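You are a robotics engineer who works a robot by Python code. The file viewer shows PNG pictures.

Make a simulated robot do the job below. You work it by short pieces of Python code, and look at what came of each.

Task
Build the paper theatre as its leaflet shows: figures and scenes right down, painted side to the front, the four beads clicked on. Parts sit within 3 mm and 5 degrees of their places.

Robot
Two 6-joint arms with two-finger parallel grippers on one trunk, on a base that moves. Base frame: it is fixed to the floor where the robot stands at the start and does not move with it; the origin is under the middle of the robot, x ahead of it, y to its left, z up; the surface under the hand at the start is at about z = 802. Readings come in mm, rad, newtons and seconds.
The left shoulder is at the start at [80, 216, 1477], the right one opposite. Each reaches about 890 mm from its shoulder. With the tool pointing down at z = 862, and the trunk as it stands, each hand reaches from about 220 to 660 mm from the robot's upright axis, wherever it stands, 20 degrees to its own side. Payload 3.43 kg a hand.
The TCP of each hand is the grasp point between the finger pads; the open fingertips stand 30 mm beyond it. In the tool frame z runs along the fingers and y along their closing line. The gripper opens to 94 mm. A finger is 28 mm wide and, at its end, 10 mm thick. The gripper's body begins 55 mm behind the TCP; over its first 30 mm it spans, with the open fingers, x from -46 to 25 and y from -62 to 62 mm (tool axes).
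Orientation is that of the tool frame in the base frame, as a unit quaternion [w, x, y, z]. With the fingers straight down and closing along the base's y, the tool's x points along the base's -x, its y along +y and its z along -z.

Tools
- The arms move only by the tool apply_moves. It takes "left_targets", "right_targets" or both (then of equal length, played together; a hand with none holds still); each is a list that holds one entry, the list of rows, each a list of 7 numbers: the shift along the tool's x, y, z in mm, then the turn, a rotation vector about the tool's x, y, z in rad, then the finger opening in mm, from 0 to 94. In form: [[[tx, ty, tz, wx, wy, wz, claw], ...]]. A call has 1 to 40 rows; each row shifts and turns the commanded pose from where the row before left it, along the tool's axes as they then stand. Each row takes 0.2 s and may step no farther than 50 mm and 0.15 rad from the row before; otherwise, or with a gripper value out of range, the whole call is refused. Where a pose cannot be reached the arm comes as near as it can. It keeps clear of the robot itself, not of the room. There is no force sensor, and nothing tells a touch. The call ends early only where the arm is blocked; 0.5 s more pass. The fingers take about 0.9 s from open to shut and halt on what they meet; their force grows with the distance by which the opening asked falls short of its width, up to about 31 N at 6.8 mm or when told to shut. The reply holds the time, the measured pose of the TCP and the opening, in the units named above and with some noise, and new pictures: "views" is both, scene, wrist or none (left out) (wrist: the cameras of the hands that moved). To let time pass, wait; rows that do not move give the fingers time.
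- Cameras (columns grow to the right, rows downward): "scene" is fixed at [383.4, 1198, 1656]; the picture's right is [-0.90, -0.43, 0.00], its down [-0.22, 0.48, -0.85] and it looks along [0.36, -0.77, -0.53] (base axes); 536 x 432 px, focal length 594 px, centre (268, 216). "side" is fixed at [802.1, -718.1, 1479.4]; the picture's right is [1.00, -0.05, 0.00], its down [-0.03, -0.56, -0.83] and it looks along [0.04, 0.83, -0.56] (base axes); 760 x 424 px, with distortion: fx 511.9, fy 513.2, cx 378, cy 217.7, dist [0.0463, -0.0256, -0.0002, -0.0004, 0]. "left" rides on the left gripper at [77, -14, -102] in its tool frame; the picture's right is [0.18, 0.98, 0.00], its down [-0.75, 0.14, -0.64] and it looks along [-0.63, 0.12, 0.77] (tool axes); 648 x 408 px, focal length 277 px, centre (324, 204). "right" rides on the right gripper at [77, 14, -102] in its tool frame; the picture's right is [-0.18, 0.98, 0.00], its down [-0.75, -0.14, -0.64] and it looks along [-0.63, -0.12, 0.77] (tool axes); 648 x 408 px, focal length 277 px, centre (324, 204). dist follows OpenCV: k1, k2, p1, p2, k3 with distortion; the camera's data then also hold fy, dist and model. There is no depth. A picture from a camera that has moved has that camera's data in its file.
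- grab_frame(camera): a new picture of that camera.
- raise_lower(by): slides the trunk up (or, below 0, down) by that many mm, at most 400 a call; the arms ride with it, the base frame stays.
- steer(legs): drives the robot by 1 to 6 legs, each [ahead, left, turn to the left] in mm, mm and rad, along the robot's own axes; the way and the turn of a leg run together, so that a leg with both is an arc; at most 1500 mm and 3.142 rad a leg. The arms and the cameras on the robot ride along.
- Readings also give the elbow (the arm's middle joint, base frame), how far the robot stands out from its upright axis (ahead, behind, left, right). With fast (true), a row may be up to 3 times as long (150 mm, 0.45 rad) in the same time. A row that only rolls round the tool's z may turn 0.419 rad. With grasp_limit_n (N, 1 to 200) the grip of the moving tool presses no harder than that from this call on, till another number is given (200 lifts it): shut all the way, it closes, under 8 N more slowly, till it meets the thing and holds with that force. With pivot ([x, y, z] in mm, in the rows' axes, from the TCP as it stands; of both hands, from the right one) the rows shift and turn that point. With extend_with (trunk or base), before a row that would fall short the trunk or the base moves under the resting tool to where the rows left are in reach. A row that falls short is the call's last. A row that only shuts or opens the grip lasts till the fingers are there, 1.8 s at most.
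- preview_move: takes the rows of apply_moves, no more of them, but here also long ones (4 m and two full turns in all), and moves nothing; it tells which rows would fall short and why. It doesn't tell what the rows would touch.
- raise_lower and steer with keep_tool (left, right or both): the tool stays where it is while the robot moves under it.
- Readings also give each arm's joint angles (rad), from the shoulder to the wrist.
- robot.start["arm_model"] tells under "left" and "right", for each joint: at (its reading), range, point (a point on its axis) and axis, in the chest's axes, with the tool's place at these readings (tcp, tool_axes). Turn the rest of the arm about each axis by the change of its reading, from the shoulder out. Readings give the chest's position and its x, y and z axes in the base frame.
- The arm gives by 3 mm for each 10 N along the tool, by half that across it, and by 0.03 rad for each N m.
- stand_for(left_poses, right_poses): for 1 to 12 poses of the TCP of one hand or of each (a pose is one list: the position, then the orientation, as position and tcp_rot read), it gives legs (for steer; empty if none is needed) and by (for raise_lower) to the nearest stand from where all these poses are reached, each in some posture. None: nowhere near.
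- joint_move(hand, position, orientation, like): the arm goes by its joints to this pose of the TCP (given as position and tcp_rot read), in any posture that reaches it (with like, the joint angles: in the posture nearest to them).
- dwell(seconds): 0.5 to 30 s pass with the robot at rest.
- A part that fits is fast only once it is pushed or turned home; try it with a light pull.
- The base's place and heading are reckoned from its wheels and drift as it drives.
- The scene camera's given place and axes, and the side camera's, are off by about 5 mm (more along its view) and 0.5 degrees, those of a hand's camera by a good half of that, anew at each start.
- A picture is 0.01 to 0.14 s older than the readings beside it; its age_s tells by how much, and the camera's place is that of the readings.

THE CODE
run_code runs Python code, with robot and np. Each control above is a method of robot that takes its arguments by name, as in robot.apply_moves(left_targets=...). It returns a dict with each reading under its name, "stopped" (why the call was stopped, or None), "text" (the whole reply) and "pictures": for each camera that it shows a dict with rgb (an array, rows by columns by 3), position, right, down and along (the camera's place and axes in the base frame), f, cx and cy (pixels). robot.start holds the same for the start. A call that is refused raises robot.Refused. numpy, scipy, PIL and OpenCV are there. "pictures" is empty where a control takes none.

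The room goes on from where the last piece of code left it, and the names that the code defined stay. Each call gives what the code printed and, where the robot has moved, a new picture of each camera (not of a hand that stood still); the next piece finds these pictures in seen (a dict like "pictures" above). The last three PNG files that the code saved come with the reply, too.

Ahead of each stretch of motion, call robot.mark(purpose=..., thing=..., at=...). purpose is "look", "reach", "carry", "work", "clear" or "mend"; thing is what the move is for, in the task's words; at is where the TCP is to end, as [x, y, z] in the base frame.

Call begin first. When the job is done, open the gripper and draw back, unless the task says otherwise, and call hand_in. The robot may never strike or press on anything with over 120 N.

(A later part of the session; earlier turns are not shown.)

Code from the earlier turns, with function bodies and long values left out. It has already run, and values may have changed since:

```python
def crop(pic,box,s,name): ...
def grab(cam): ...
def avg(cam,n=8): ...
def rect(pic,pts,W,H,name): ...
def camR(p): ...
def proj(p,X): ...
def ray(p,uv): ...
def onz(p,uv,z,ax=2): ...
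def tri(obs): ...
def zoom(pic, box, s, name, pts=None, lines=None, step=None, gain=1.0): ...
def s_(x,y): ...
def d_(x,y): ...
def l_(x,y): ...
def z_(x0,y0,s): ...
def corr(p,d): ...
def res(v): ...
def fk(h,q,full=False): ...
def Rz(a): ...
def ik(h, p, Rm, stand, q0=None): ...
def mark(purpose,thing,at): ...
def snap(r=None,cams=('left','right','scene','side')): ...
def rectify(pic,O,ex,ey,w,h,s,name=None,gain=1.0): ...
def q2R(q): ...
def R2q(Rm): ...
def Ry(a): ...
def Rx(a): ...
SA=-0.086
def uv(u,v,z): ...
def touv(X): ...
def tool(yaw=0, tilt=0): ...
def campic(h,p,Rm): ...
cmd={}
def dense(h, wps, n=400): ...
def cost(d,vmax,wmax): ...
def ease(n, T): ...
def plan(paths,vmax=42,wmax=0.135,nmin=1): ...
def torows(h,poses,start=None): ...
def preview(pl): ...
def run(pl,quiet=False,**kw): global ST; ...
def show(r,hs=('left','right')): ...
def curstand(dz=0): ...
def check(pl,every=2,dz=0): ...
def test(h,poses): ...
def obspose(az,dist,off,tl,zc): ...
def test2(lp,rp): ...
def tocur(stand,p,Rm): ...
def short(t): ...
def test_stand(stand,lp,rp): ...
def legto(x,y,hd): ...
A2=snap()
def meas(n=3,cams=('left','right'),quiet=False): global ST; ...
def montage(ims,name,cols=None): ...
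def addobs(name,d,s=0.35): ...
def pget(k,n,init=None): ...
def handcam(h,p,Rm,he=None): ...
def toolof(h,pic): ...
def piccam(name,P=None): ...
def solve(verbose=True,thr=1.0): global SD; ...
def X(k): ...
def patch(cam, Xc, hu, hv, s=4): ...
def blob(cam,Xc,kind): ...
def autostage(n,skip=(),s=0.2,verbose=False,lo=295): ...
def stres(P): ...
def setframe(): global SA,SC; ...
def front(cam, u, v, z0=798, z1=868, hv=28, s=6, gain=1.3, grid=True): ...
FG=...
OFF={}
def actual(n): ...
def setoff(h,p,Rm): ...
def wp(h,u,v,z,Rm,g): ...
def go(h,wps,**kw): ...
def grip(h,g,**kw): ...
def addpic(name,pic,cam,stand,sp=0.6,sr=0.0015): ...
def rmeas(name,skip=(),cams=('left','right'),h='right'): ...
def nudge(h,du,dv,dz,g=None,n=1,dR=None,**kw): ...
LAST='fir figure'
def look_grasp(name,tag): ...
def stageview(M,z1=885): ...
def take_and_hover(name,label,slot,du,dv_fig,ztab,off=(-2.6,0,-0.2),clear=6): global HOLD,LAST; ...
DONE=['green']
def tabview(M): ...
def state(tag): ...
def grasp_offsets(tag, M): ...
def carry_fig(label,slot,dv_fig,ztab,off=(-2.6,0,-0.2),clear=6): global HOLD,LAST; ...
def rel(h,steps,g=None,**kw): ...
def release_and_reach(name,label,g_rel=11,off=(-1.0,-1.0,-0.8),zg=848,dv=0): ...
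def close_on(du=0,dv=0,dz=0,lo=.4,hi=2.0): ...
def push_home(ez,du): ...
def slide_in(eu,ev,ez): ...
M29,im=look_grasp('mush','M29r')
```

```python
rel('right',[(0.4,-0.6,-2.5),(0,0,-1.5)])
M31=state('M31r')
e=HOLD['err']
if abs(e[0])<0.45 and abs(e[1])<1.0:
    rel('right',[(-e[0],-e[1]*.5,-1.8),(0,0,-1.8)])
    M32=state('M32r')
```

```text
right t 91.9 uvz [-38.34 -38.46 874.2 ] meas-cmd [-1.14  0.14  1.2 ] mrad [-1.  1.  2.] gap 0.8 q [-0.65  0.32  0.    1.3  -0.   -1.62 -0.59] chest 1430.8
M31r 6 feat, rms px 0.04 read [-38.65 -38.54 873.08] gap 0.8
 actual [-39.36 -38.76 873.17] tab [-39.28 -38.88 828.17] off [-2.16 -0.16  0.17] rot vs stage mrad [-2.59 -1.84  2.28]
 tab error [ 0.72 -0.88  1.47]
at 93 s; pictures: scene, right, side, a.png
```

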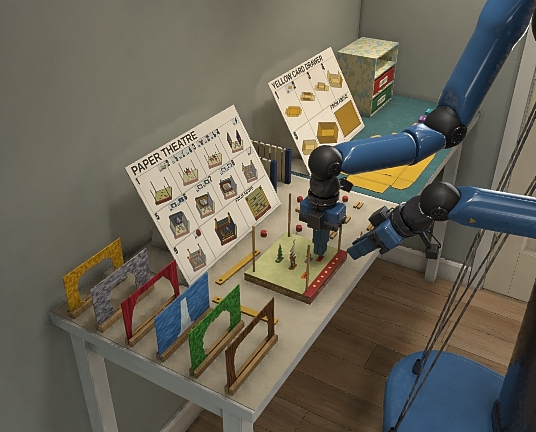

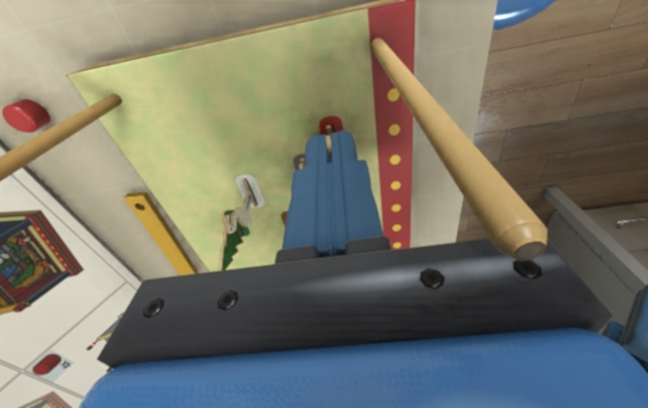

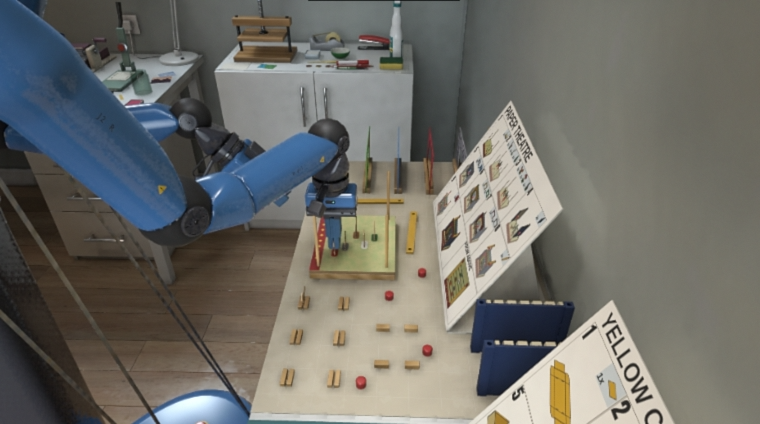

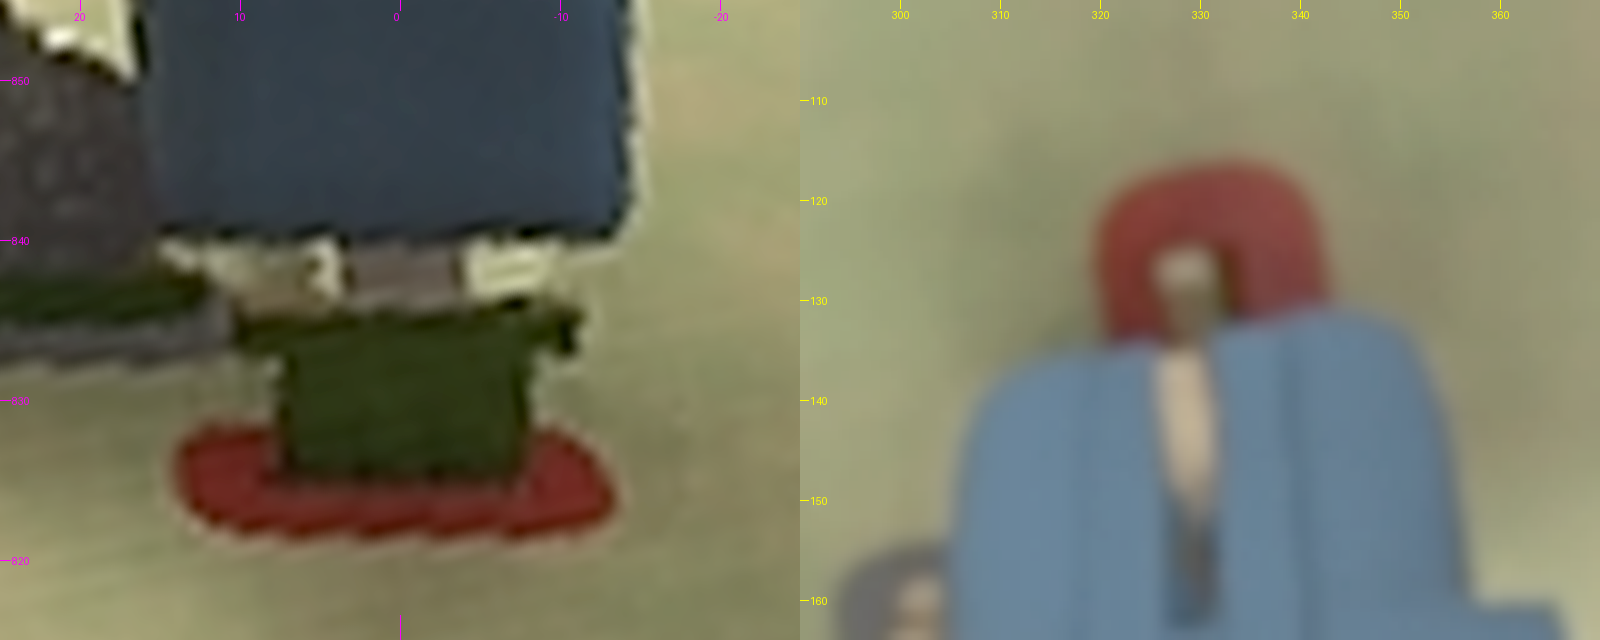

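```python
rel('right',[(-0.5,0.4,-1.2),(-0.6,0,-1.0),(-0.7,0,-0.5)])
M32=state('M32r')
```

```text
right t 93.9 uvz [-39.45 -37.36 868.8 ] meas-cmd [-0.45  0.84 -1.5 ] mrad [ 1. -3.  2.] gap 0.8 q [-0.66  0.32  0.    1.29 -0.01 -1.61 -0.58] chest 1430.7
M32r 6 feat, rms px 0.33 read [-39.73 -37.75 868.16] gap 0.8
 actual [-40.84 -38.52 869.83] tab [-40.62 -38.47 824.84] off [-1.84 -0.32 -0.47] rot vs stage mrad [ 1.18 -5.02  0.22]
 tab error [-0.6  -0.47 -1.86]
at 95 s; pictures: scene, right, side, a.png
```

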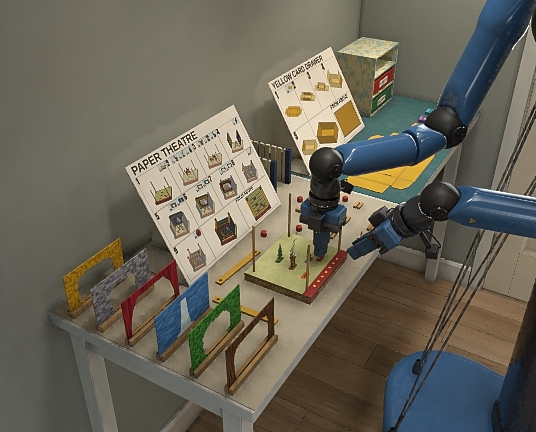

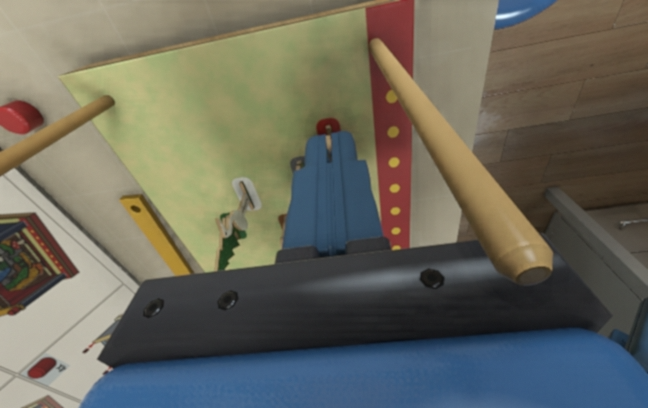

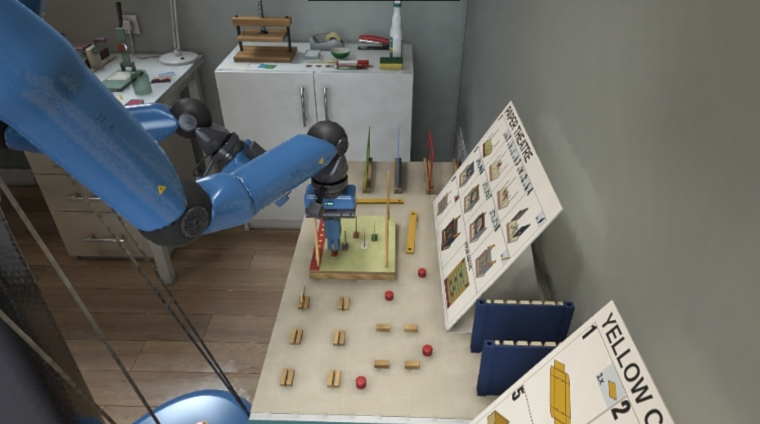

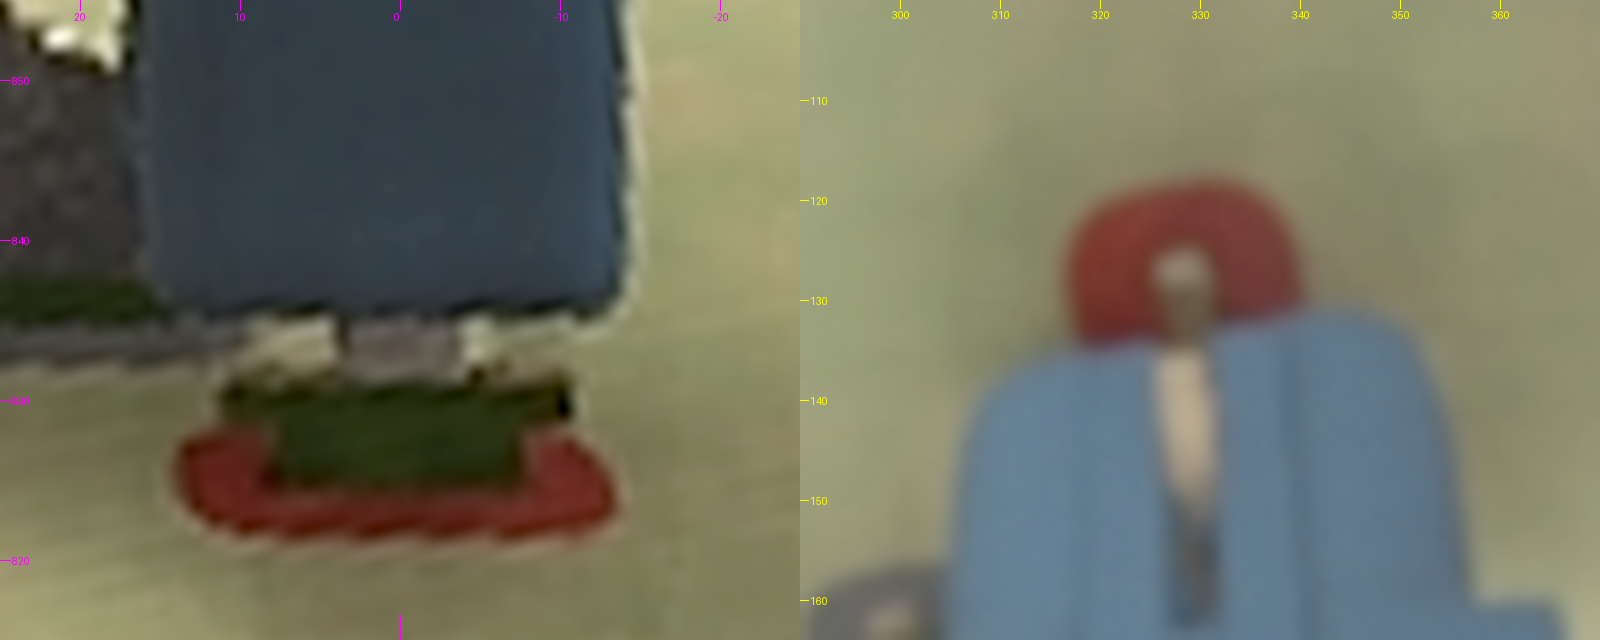

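```python
push_home(-3.2,1.0)
M33=state('M33r')
```

```text
right t 95.7 uvz [-40.2  -37.93 864.9 ] meas-cmd [-2.2   0.27  2.7 ] mrad [ 1. -3.  2.] gap 0.8 q [-0.66  0.32  0.    1.27 -0.   -1.59 -0.58] chest 1432.6
M33r 5 feat, rms px 0.04 read [-39.71 -37.92 865.12] gap 0.8
 actual [-40.56 -37.85 865.2 ] tab [-40.46 -37.9  820.2 ] off [-2.56  0.35  3.  ] rot vs stage mrad [-1.17 -2.23  2.12]
 tab error [-0.45  0.1  -6.5 ]
at 97 s; pictures: scene, right, side, a.png
```

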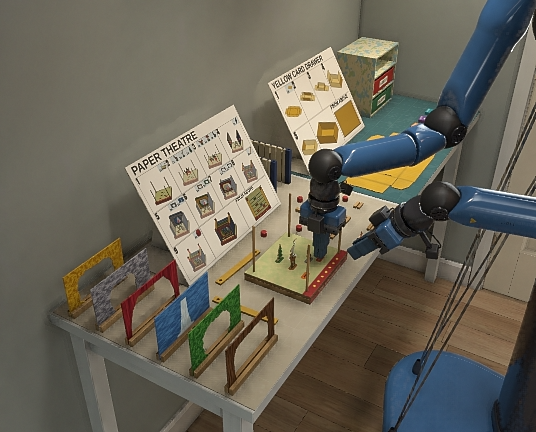

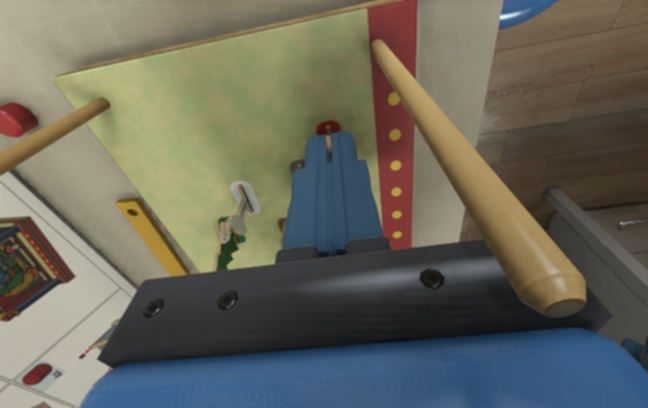

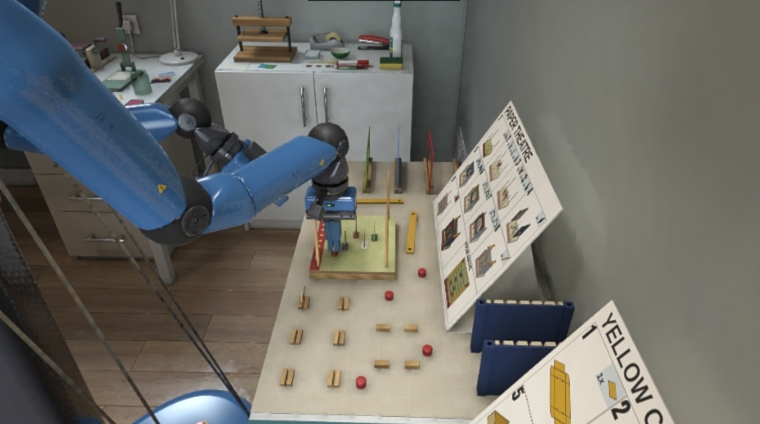

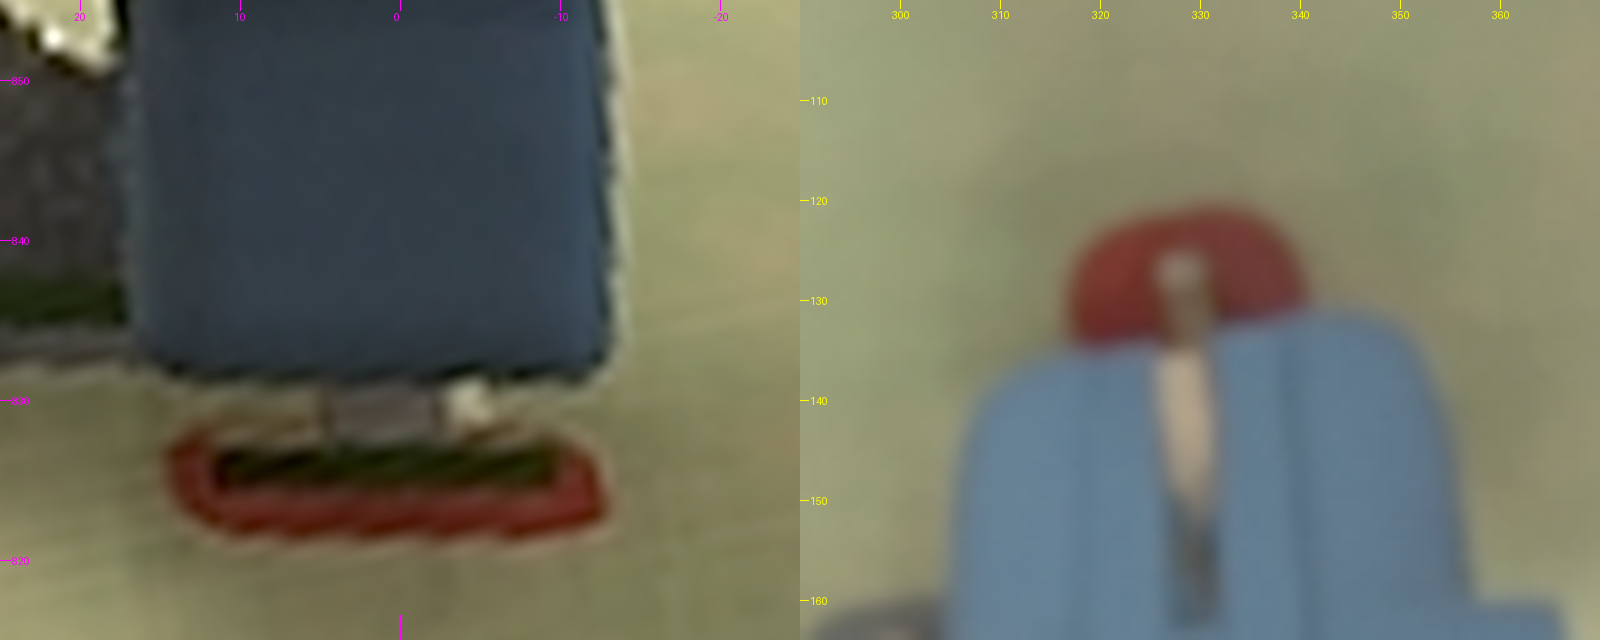

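```python
p0=touv(cmd['right'][0]); Rm=cmd['right'][1]; DONE.append('red')
mark('clear',LAST,uv(p0[0],p0[1],915))
run({'right':[(cmd['right'][0]+[0,0,2.5],Rm,0),(cmd['right'][0]+[0,0,2.5],Rm,9)]},quiet=True)
OFF['right']=Rz(SA)@np.array([-1.2,0,0.3]); u,v=FG['fox']; v+=0.5
mark('reach','fox figure',uv(u,v,850))
go('right',[(uv(p0[0],p0[1],898),Rm,9),(uv(-33,-62,918),Rm,10),wp('right',-32,-108,920,tool(90),12),wp('right',-72,-156,908,tool(90),16),wp('right',u,v,884,tool(90),16),wp('right',u,v,849,tool(90),16)],vmax=30)
M34,im=look_grasp('fox','M34r')
montage([im,stageview(M34)],'a.png'); grasp_offsets('M34r',M34).save('b.png')
```

```text
right t 99.9 uvz [ -86.36 -169.5   848.5 ] meas-cmd [-2.06 -0.2  -0.2 ] mrad [-4.  4.  4.] gap 15.9 q [-0.56 -0.06  0.    1.7  -0.   -1.65 -0.69] chest 1431.5
read [ -85.26 -169.2   848.33]
M34r tcp [ -85.26 -169.2   848.33] gap 15.9
at 101 s; pictures: scene, right, side, a.png, b.png
```

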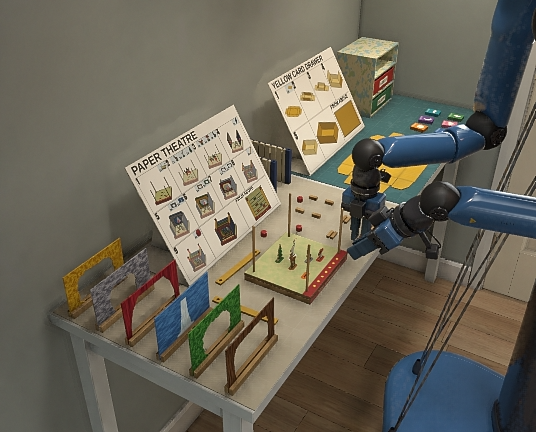

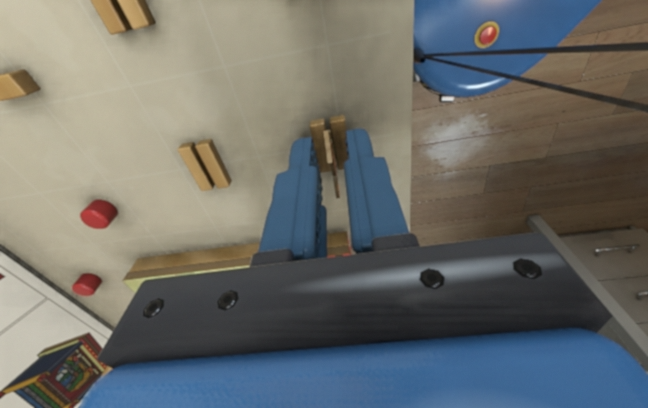

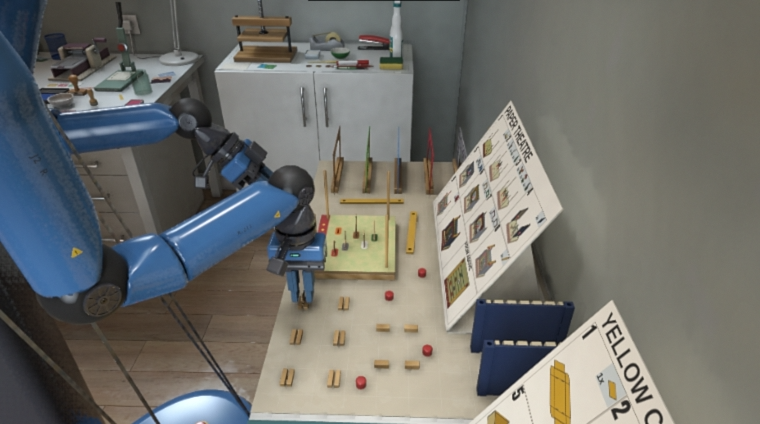

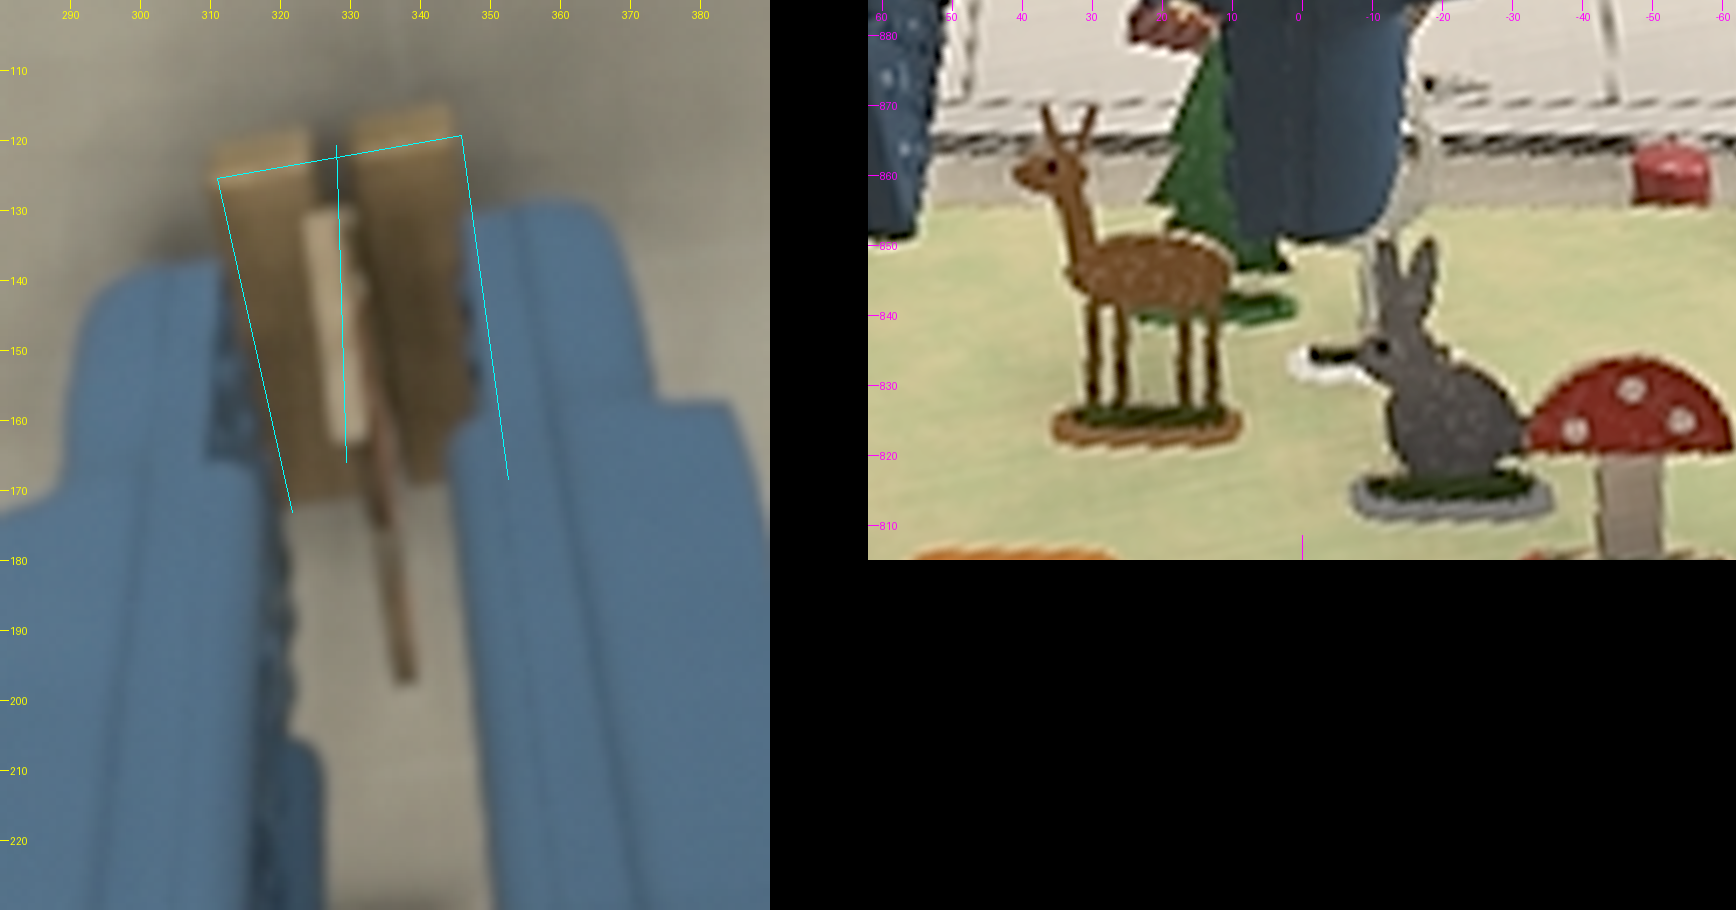

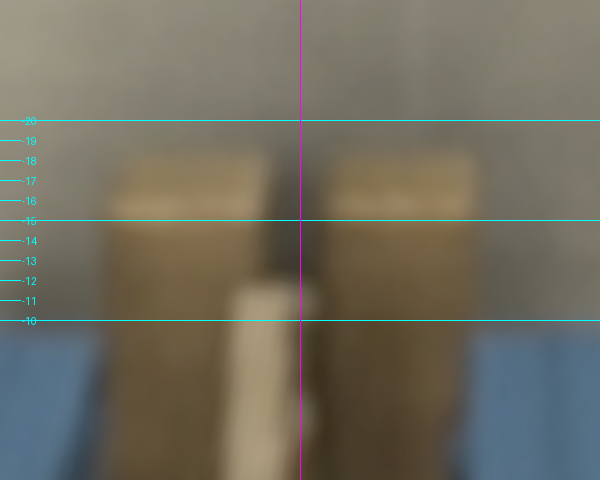

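```python
def boxlines(p,Rm,x0,x1,y0,y1,z0,z1):
    c=lambda x,y,z:p+Rm@np.array([x,y,z],float)
    L=[[c(x0,y0,z),c(x1,y0,z),c(x1,y1,z),c(x0,y1,z),c(x0,y0,z)] for z in (z0,z1)]
    return L+[[c(x,y,z0),c(x,y,z1)] for x in (x0,x1) for y in (y0,y1)]
def griplines(p,Rm,h='right'):
    s=1 if h=='right' else -1
    return boxlines(p,Rm,-25,25,-52,52,-100,-55)+boxlines(p,Rm,-46,-25,-18,18,-108,-70)+boxlines(p,Rm,62,100,14*s-20,14*s+20,-128,-88)
p,Rm=M34['right_p'],M34['right_R']
cs_=dict(piccam('S'),rgb=grab('scene')['rgb']); cd_=dict(piccam('D'),rgb=grab('side')['rgb'])
montage([zoom(cs_,(325,130,415,240),7,None,gain=1.6),zoom(cs_,(325,130,415,240),7,None,lines=griplines(p,Rm),gain=1.6),zoom(cd_,(250,200,340,310),7,None,gain=1.4),zoom(cd_,(250,200,340,310),7,None,lines=griplines(p,Rm),gain=1.4)],'a.png',2)
```

```text
at 101 s; pictures: a.png
```

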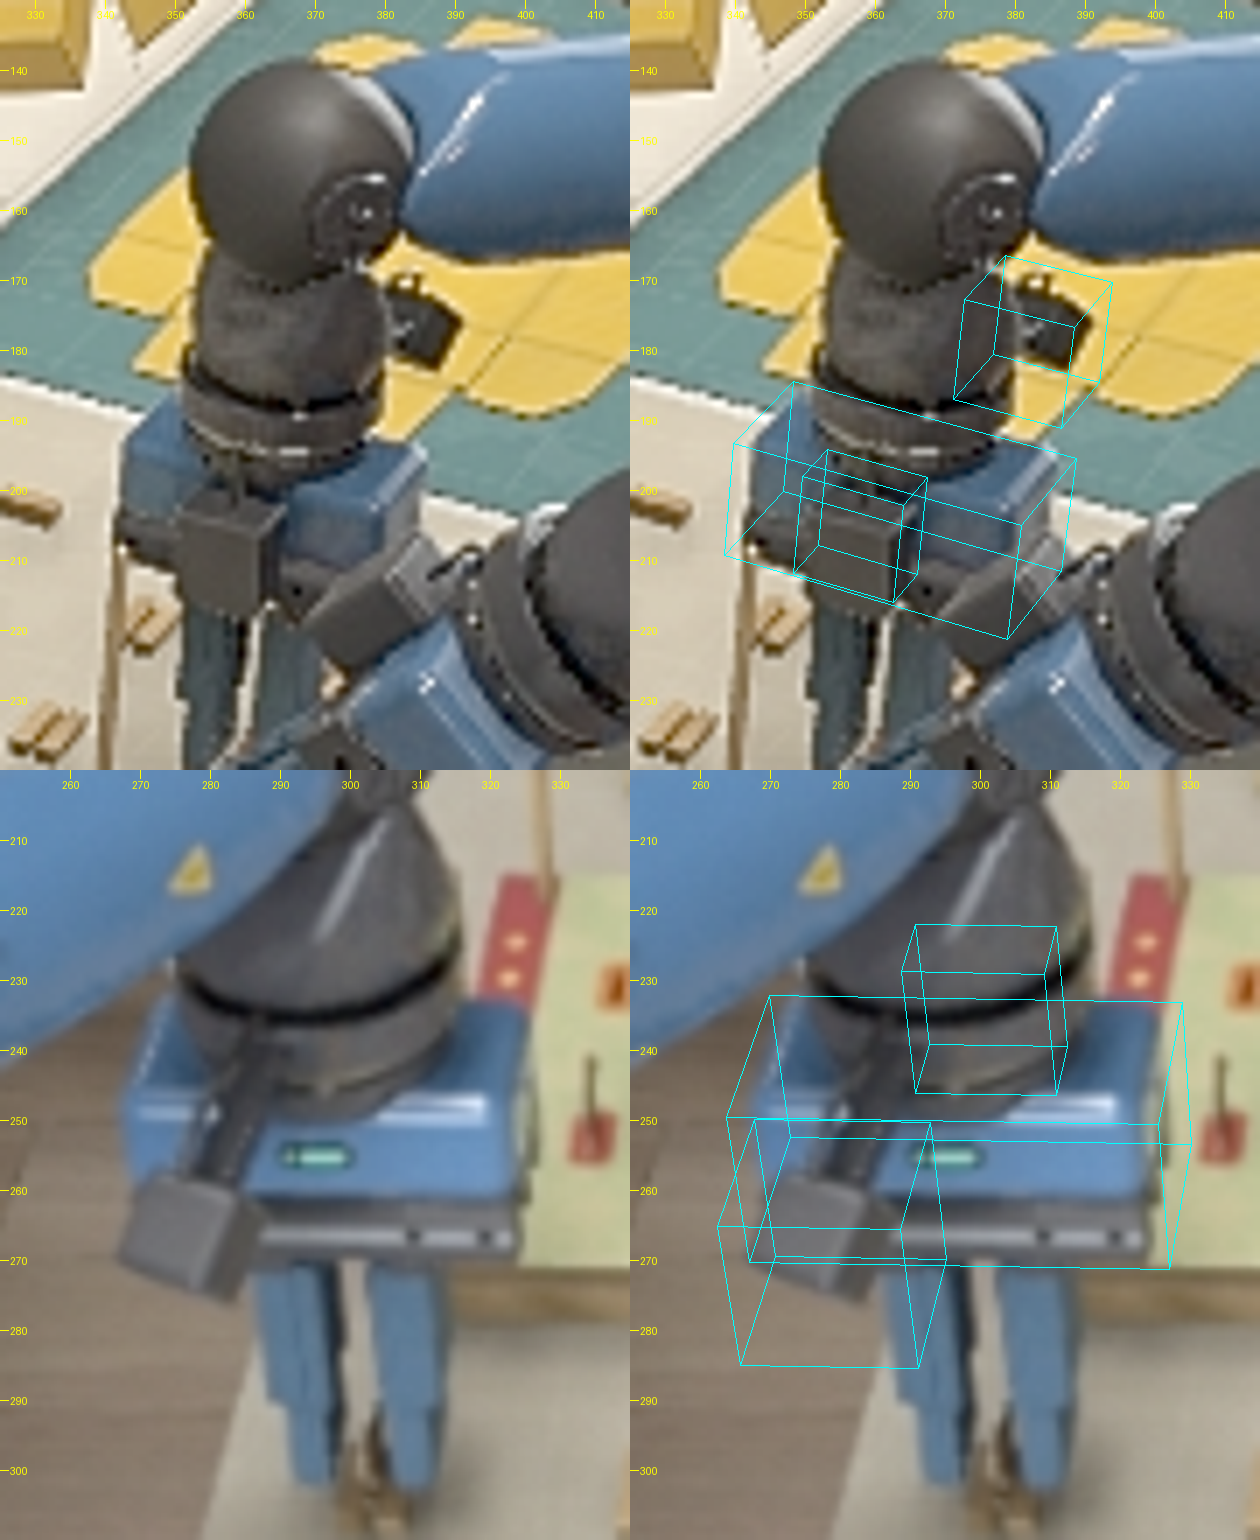

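```python
if close_on(0.3,0,0):
    LAST='fox figure'; HOLD=dict(slot='orange',dv=-0.7,zt=46.5); su,sv=-40,36.7; zh=824+46.5+4.5
    mark('carry',LAST,uv(su,sv,863))
    p,Rm=cmd['right']; p0=touv(p); OFF['right']=Rz(SA)@np.array([-2.7,0.2,0]); T=tool(90)
    pl=plan({'right':[(uv(p0[0],p0[1],872),Rm,0),wp('right',-68,-158,908,T,0),wp('right',-32,-108,926,T,0),wp('right',-38,10,924,T,0),wp('right',su,sv,895,T,0),wp('right',su,sv,zh+4,T,0)]},vmax=32)
    pl['right']+=[wp('right',su,sv,zh+1.5,T,0),wp('right',su,sv,zh,T,0)]
    run(pl); M35=state('M35r')
```

```text
right t 101.7 uvz [ -86.07 -169.37  848.4 ] meas-cmd [-2.07 -0.07 -0.3 ] mrad [-2.  2.  5.] gap 1.0 q [-0.55 -0.06  0.    1.7  -0.   -1.65 -0.69] chest 1431.5
right t 104.7 uvz [-39.96  35.81 874.6 ] meas-cmd [-2.66 -0.69 -0.4 ] mrad [-5.  2.  2.] gap 0.9 q [-0.73  0.54  0.    0.96 -0.   -1.5  -0.51] chest 1431.5
M35r 4 feat, rms px 0.06 read [-39.45  36.52 874.54] gap 0.9
 actual [-40.49  36.69 875.05] tab [-40.5   36.39 830.05] off [-3.19  0.19  0.05] rot vs stage mrad [-6.65  0.36  1.32]
 tab error [-0.5  -0.32  4.85]
at 106 s; pictures: scene, right, side, a.png
```

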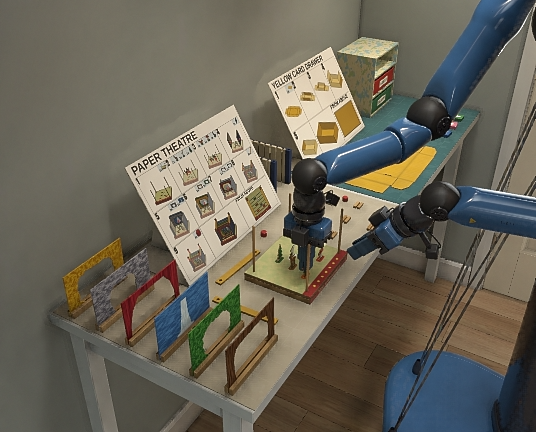

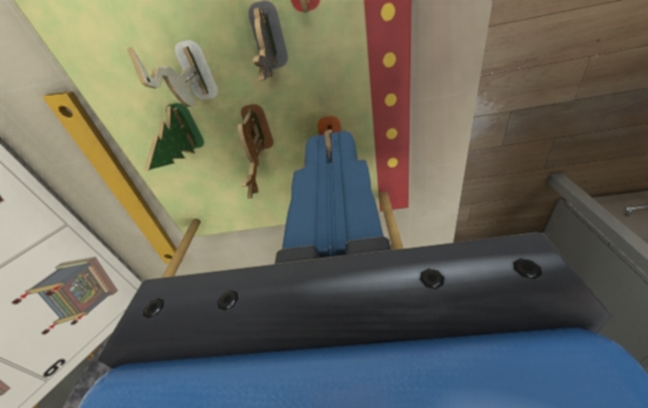

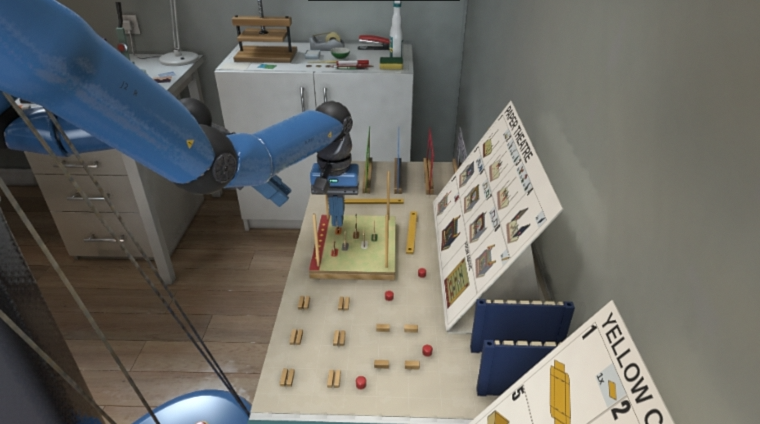

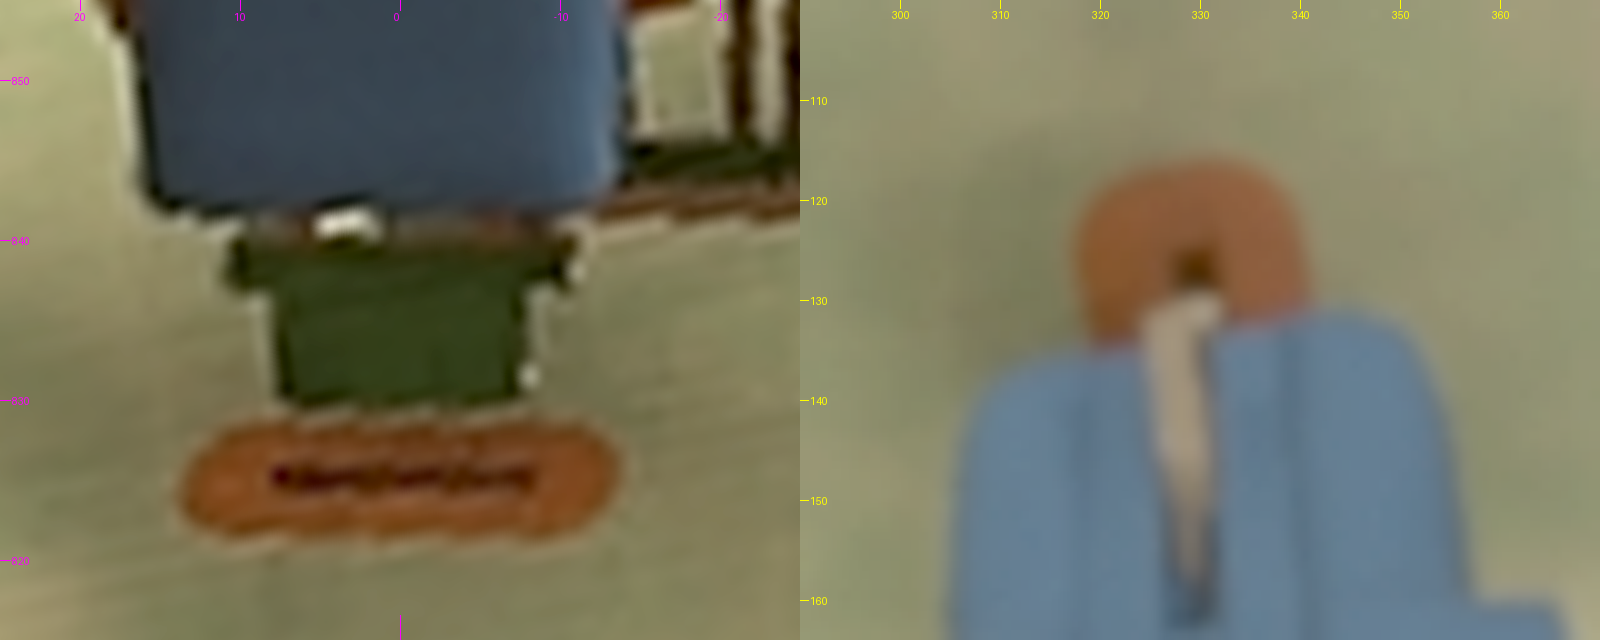

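```python
rel('right',[(0,0,-4.2),(0.2,0,-2.2),(1.1,0,-.5),(1.0,0,-.3)])
M36=state('M36r')
```

```text
right t 106.7 uvz [-38.31  36.46 867.9 ] meas-cmd [-3.31 -0.04  0.1 ] mrad [-5.  5.  5.] gap 0.9 q [-0.73  0.55  0.    0.92  0.   -1.48 -0.51] chest 1432.2
M36r 4 feat, rms px 0.05 read [-38.64  36.17 866.97] gap 0.9
 actual [-39.36  36.42 867.63] tab [-39.54  36.13 822.63] off [-4.36 -0.08 -0.17] rot vs stage mrad [-6.43  4.03  1.1 ]
 tab error [ 0.46 -0.58 -2.57]
at 108 s; pictures: scene, right, side, a.png
```

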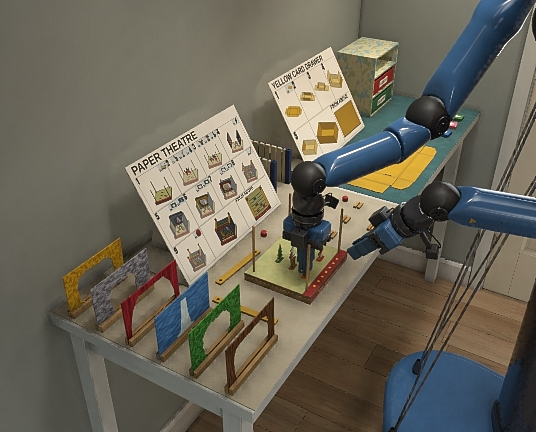

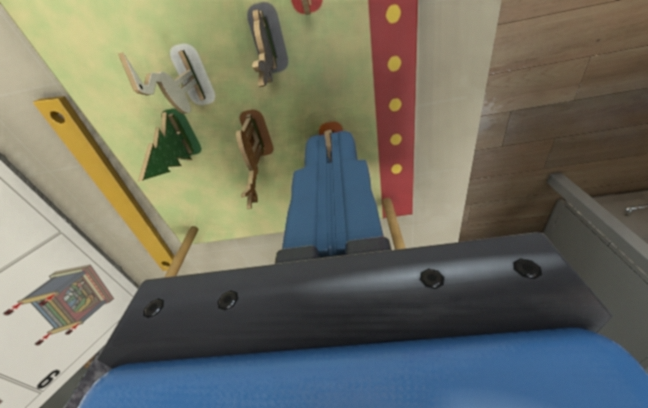

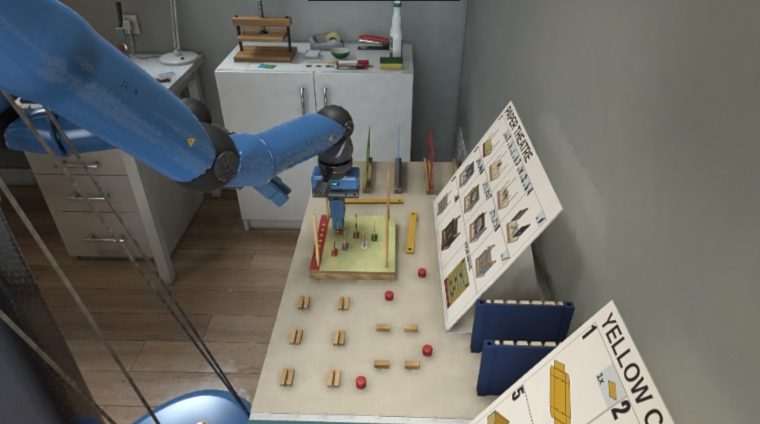

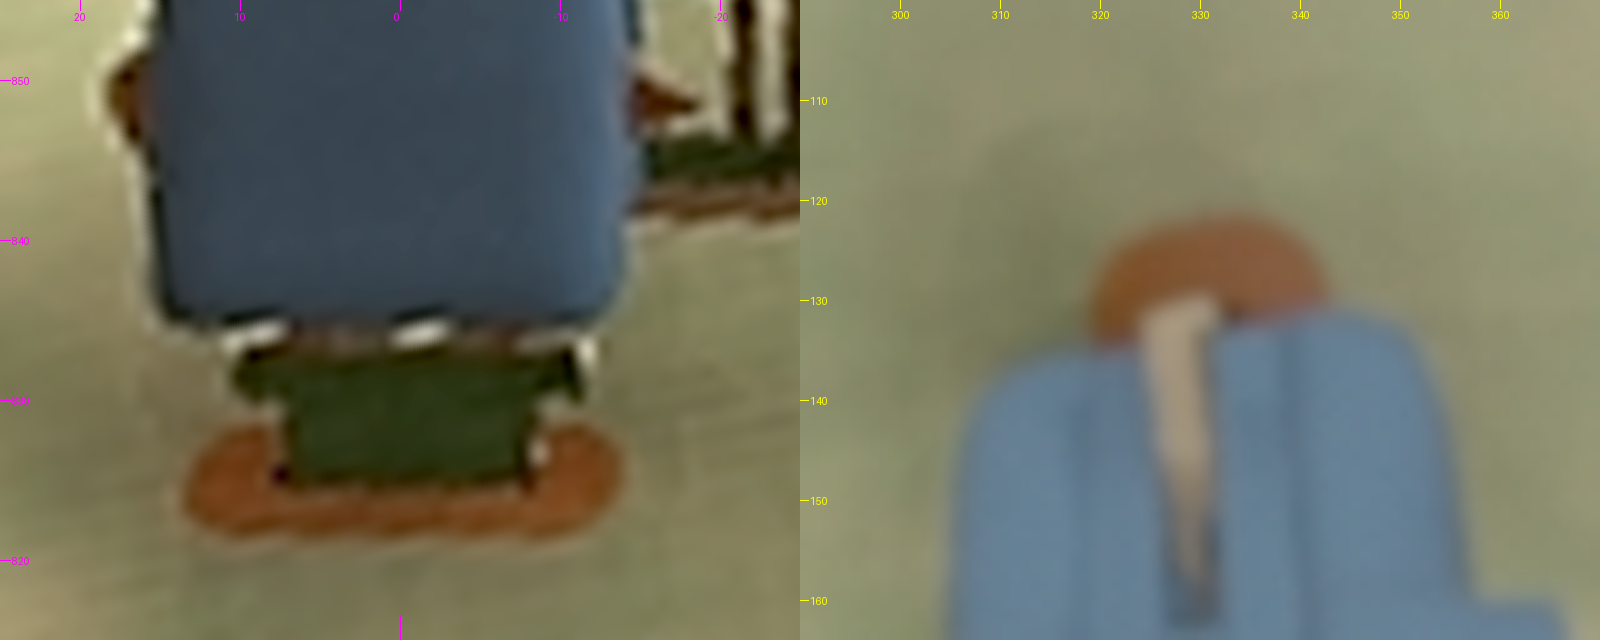

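```python
push_home(-2.3,-1.6)
M37=state('M37r')
zoom(A2['right'],(250,30,450,260),6,'b.png',gain=1.6)
```

```text
right t 108.6 uvz [-39.45  35.76 862.9 ] meas-cmd [-2.85 -0.74  4.1 ] mrad [ 2. -2.  1.] gap 0.9 q [-0.73  0.55  0.    0.9  -0.   -1.45 -0.51] chest 1431.1
M37r 4 feat, rms px 0.03 read [-38.82  36.12 862.28] gap 0.9
 actual [-39.77  36.23 862.44] tab [-39.62  36.23 817.44] off [-3.17 -0.27  3.64] rot vs stage mrad [-0.03 -3.27  0.3 ]
 tab error [ 0.38 -0.47 -7.76]
at 110 s; pictures: scene, right, side, a.png, b.png
```

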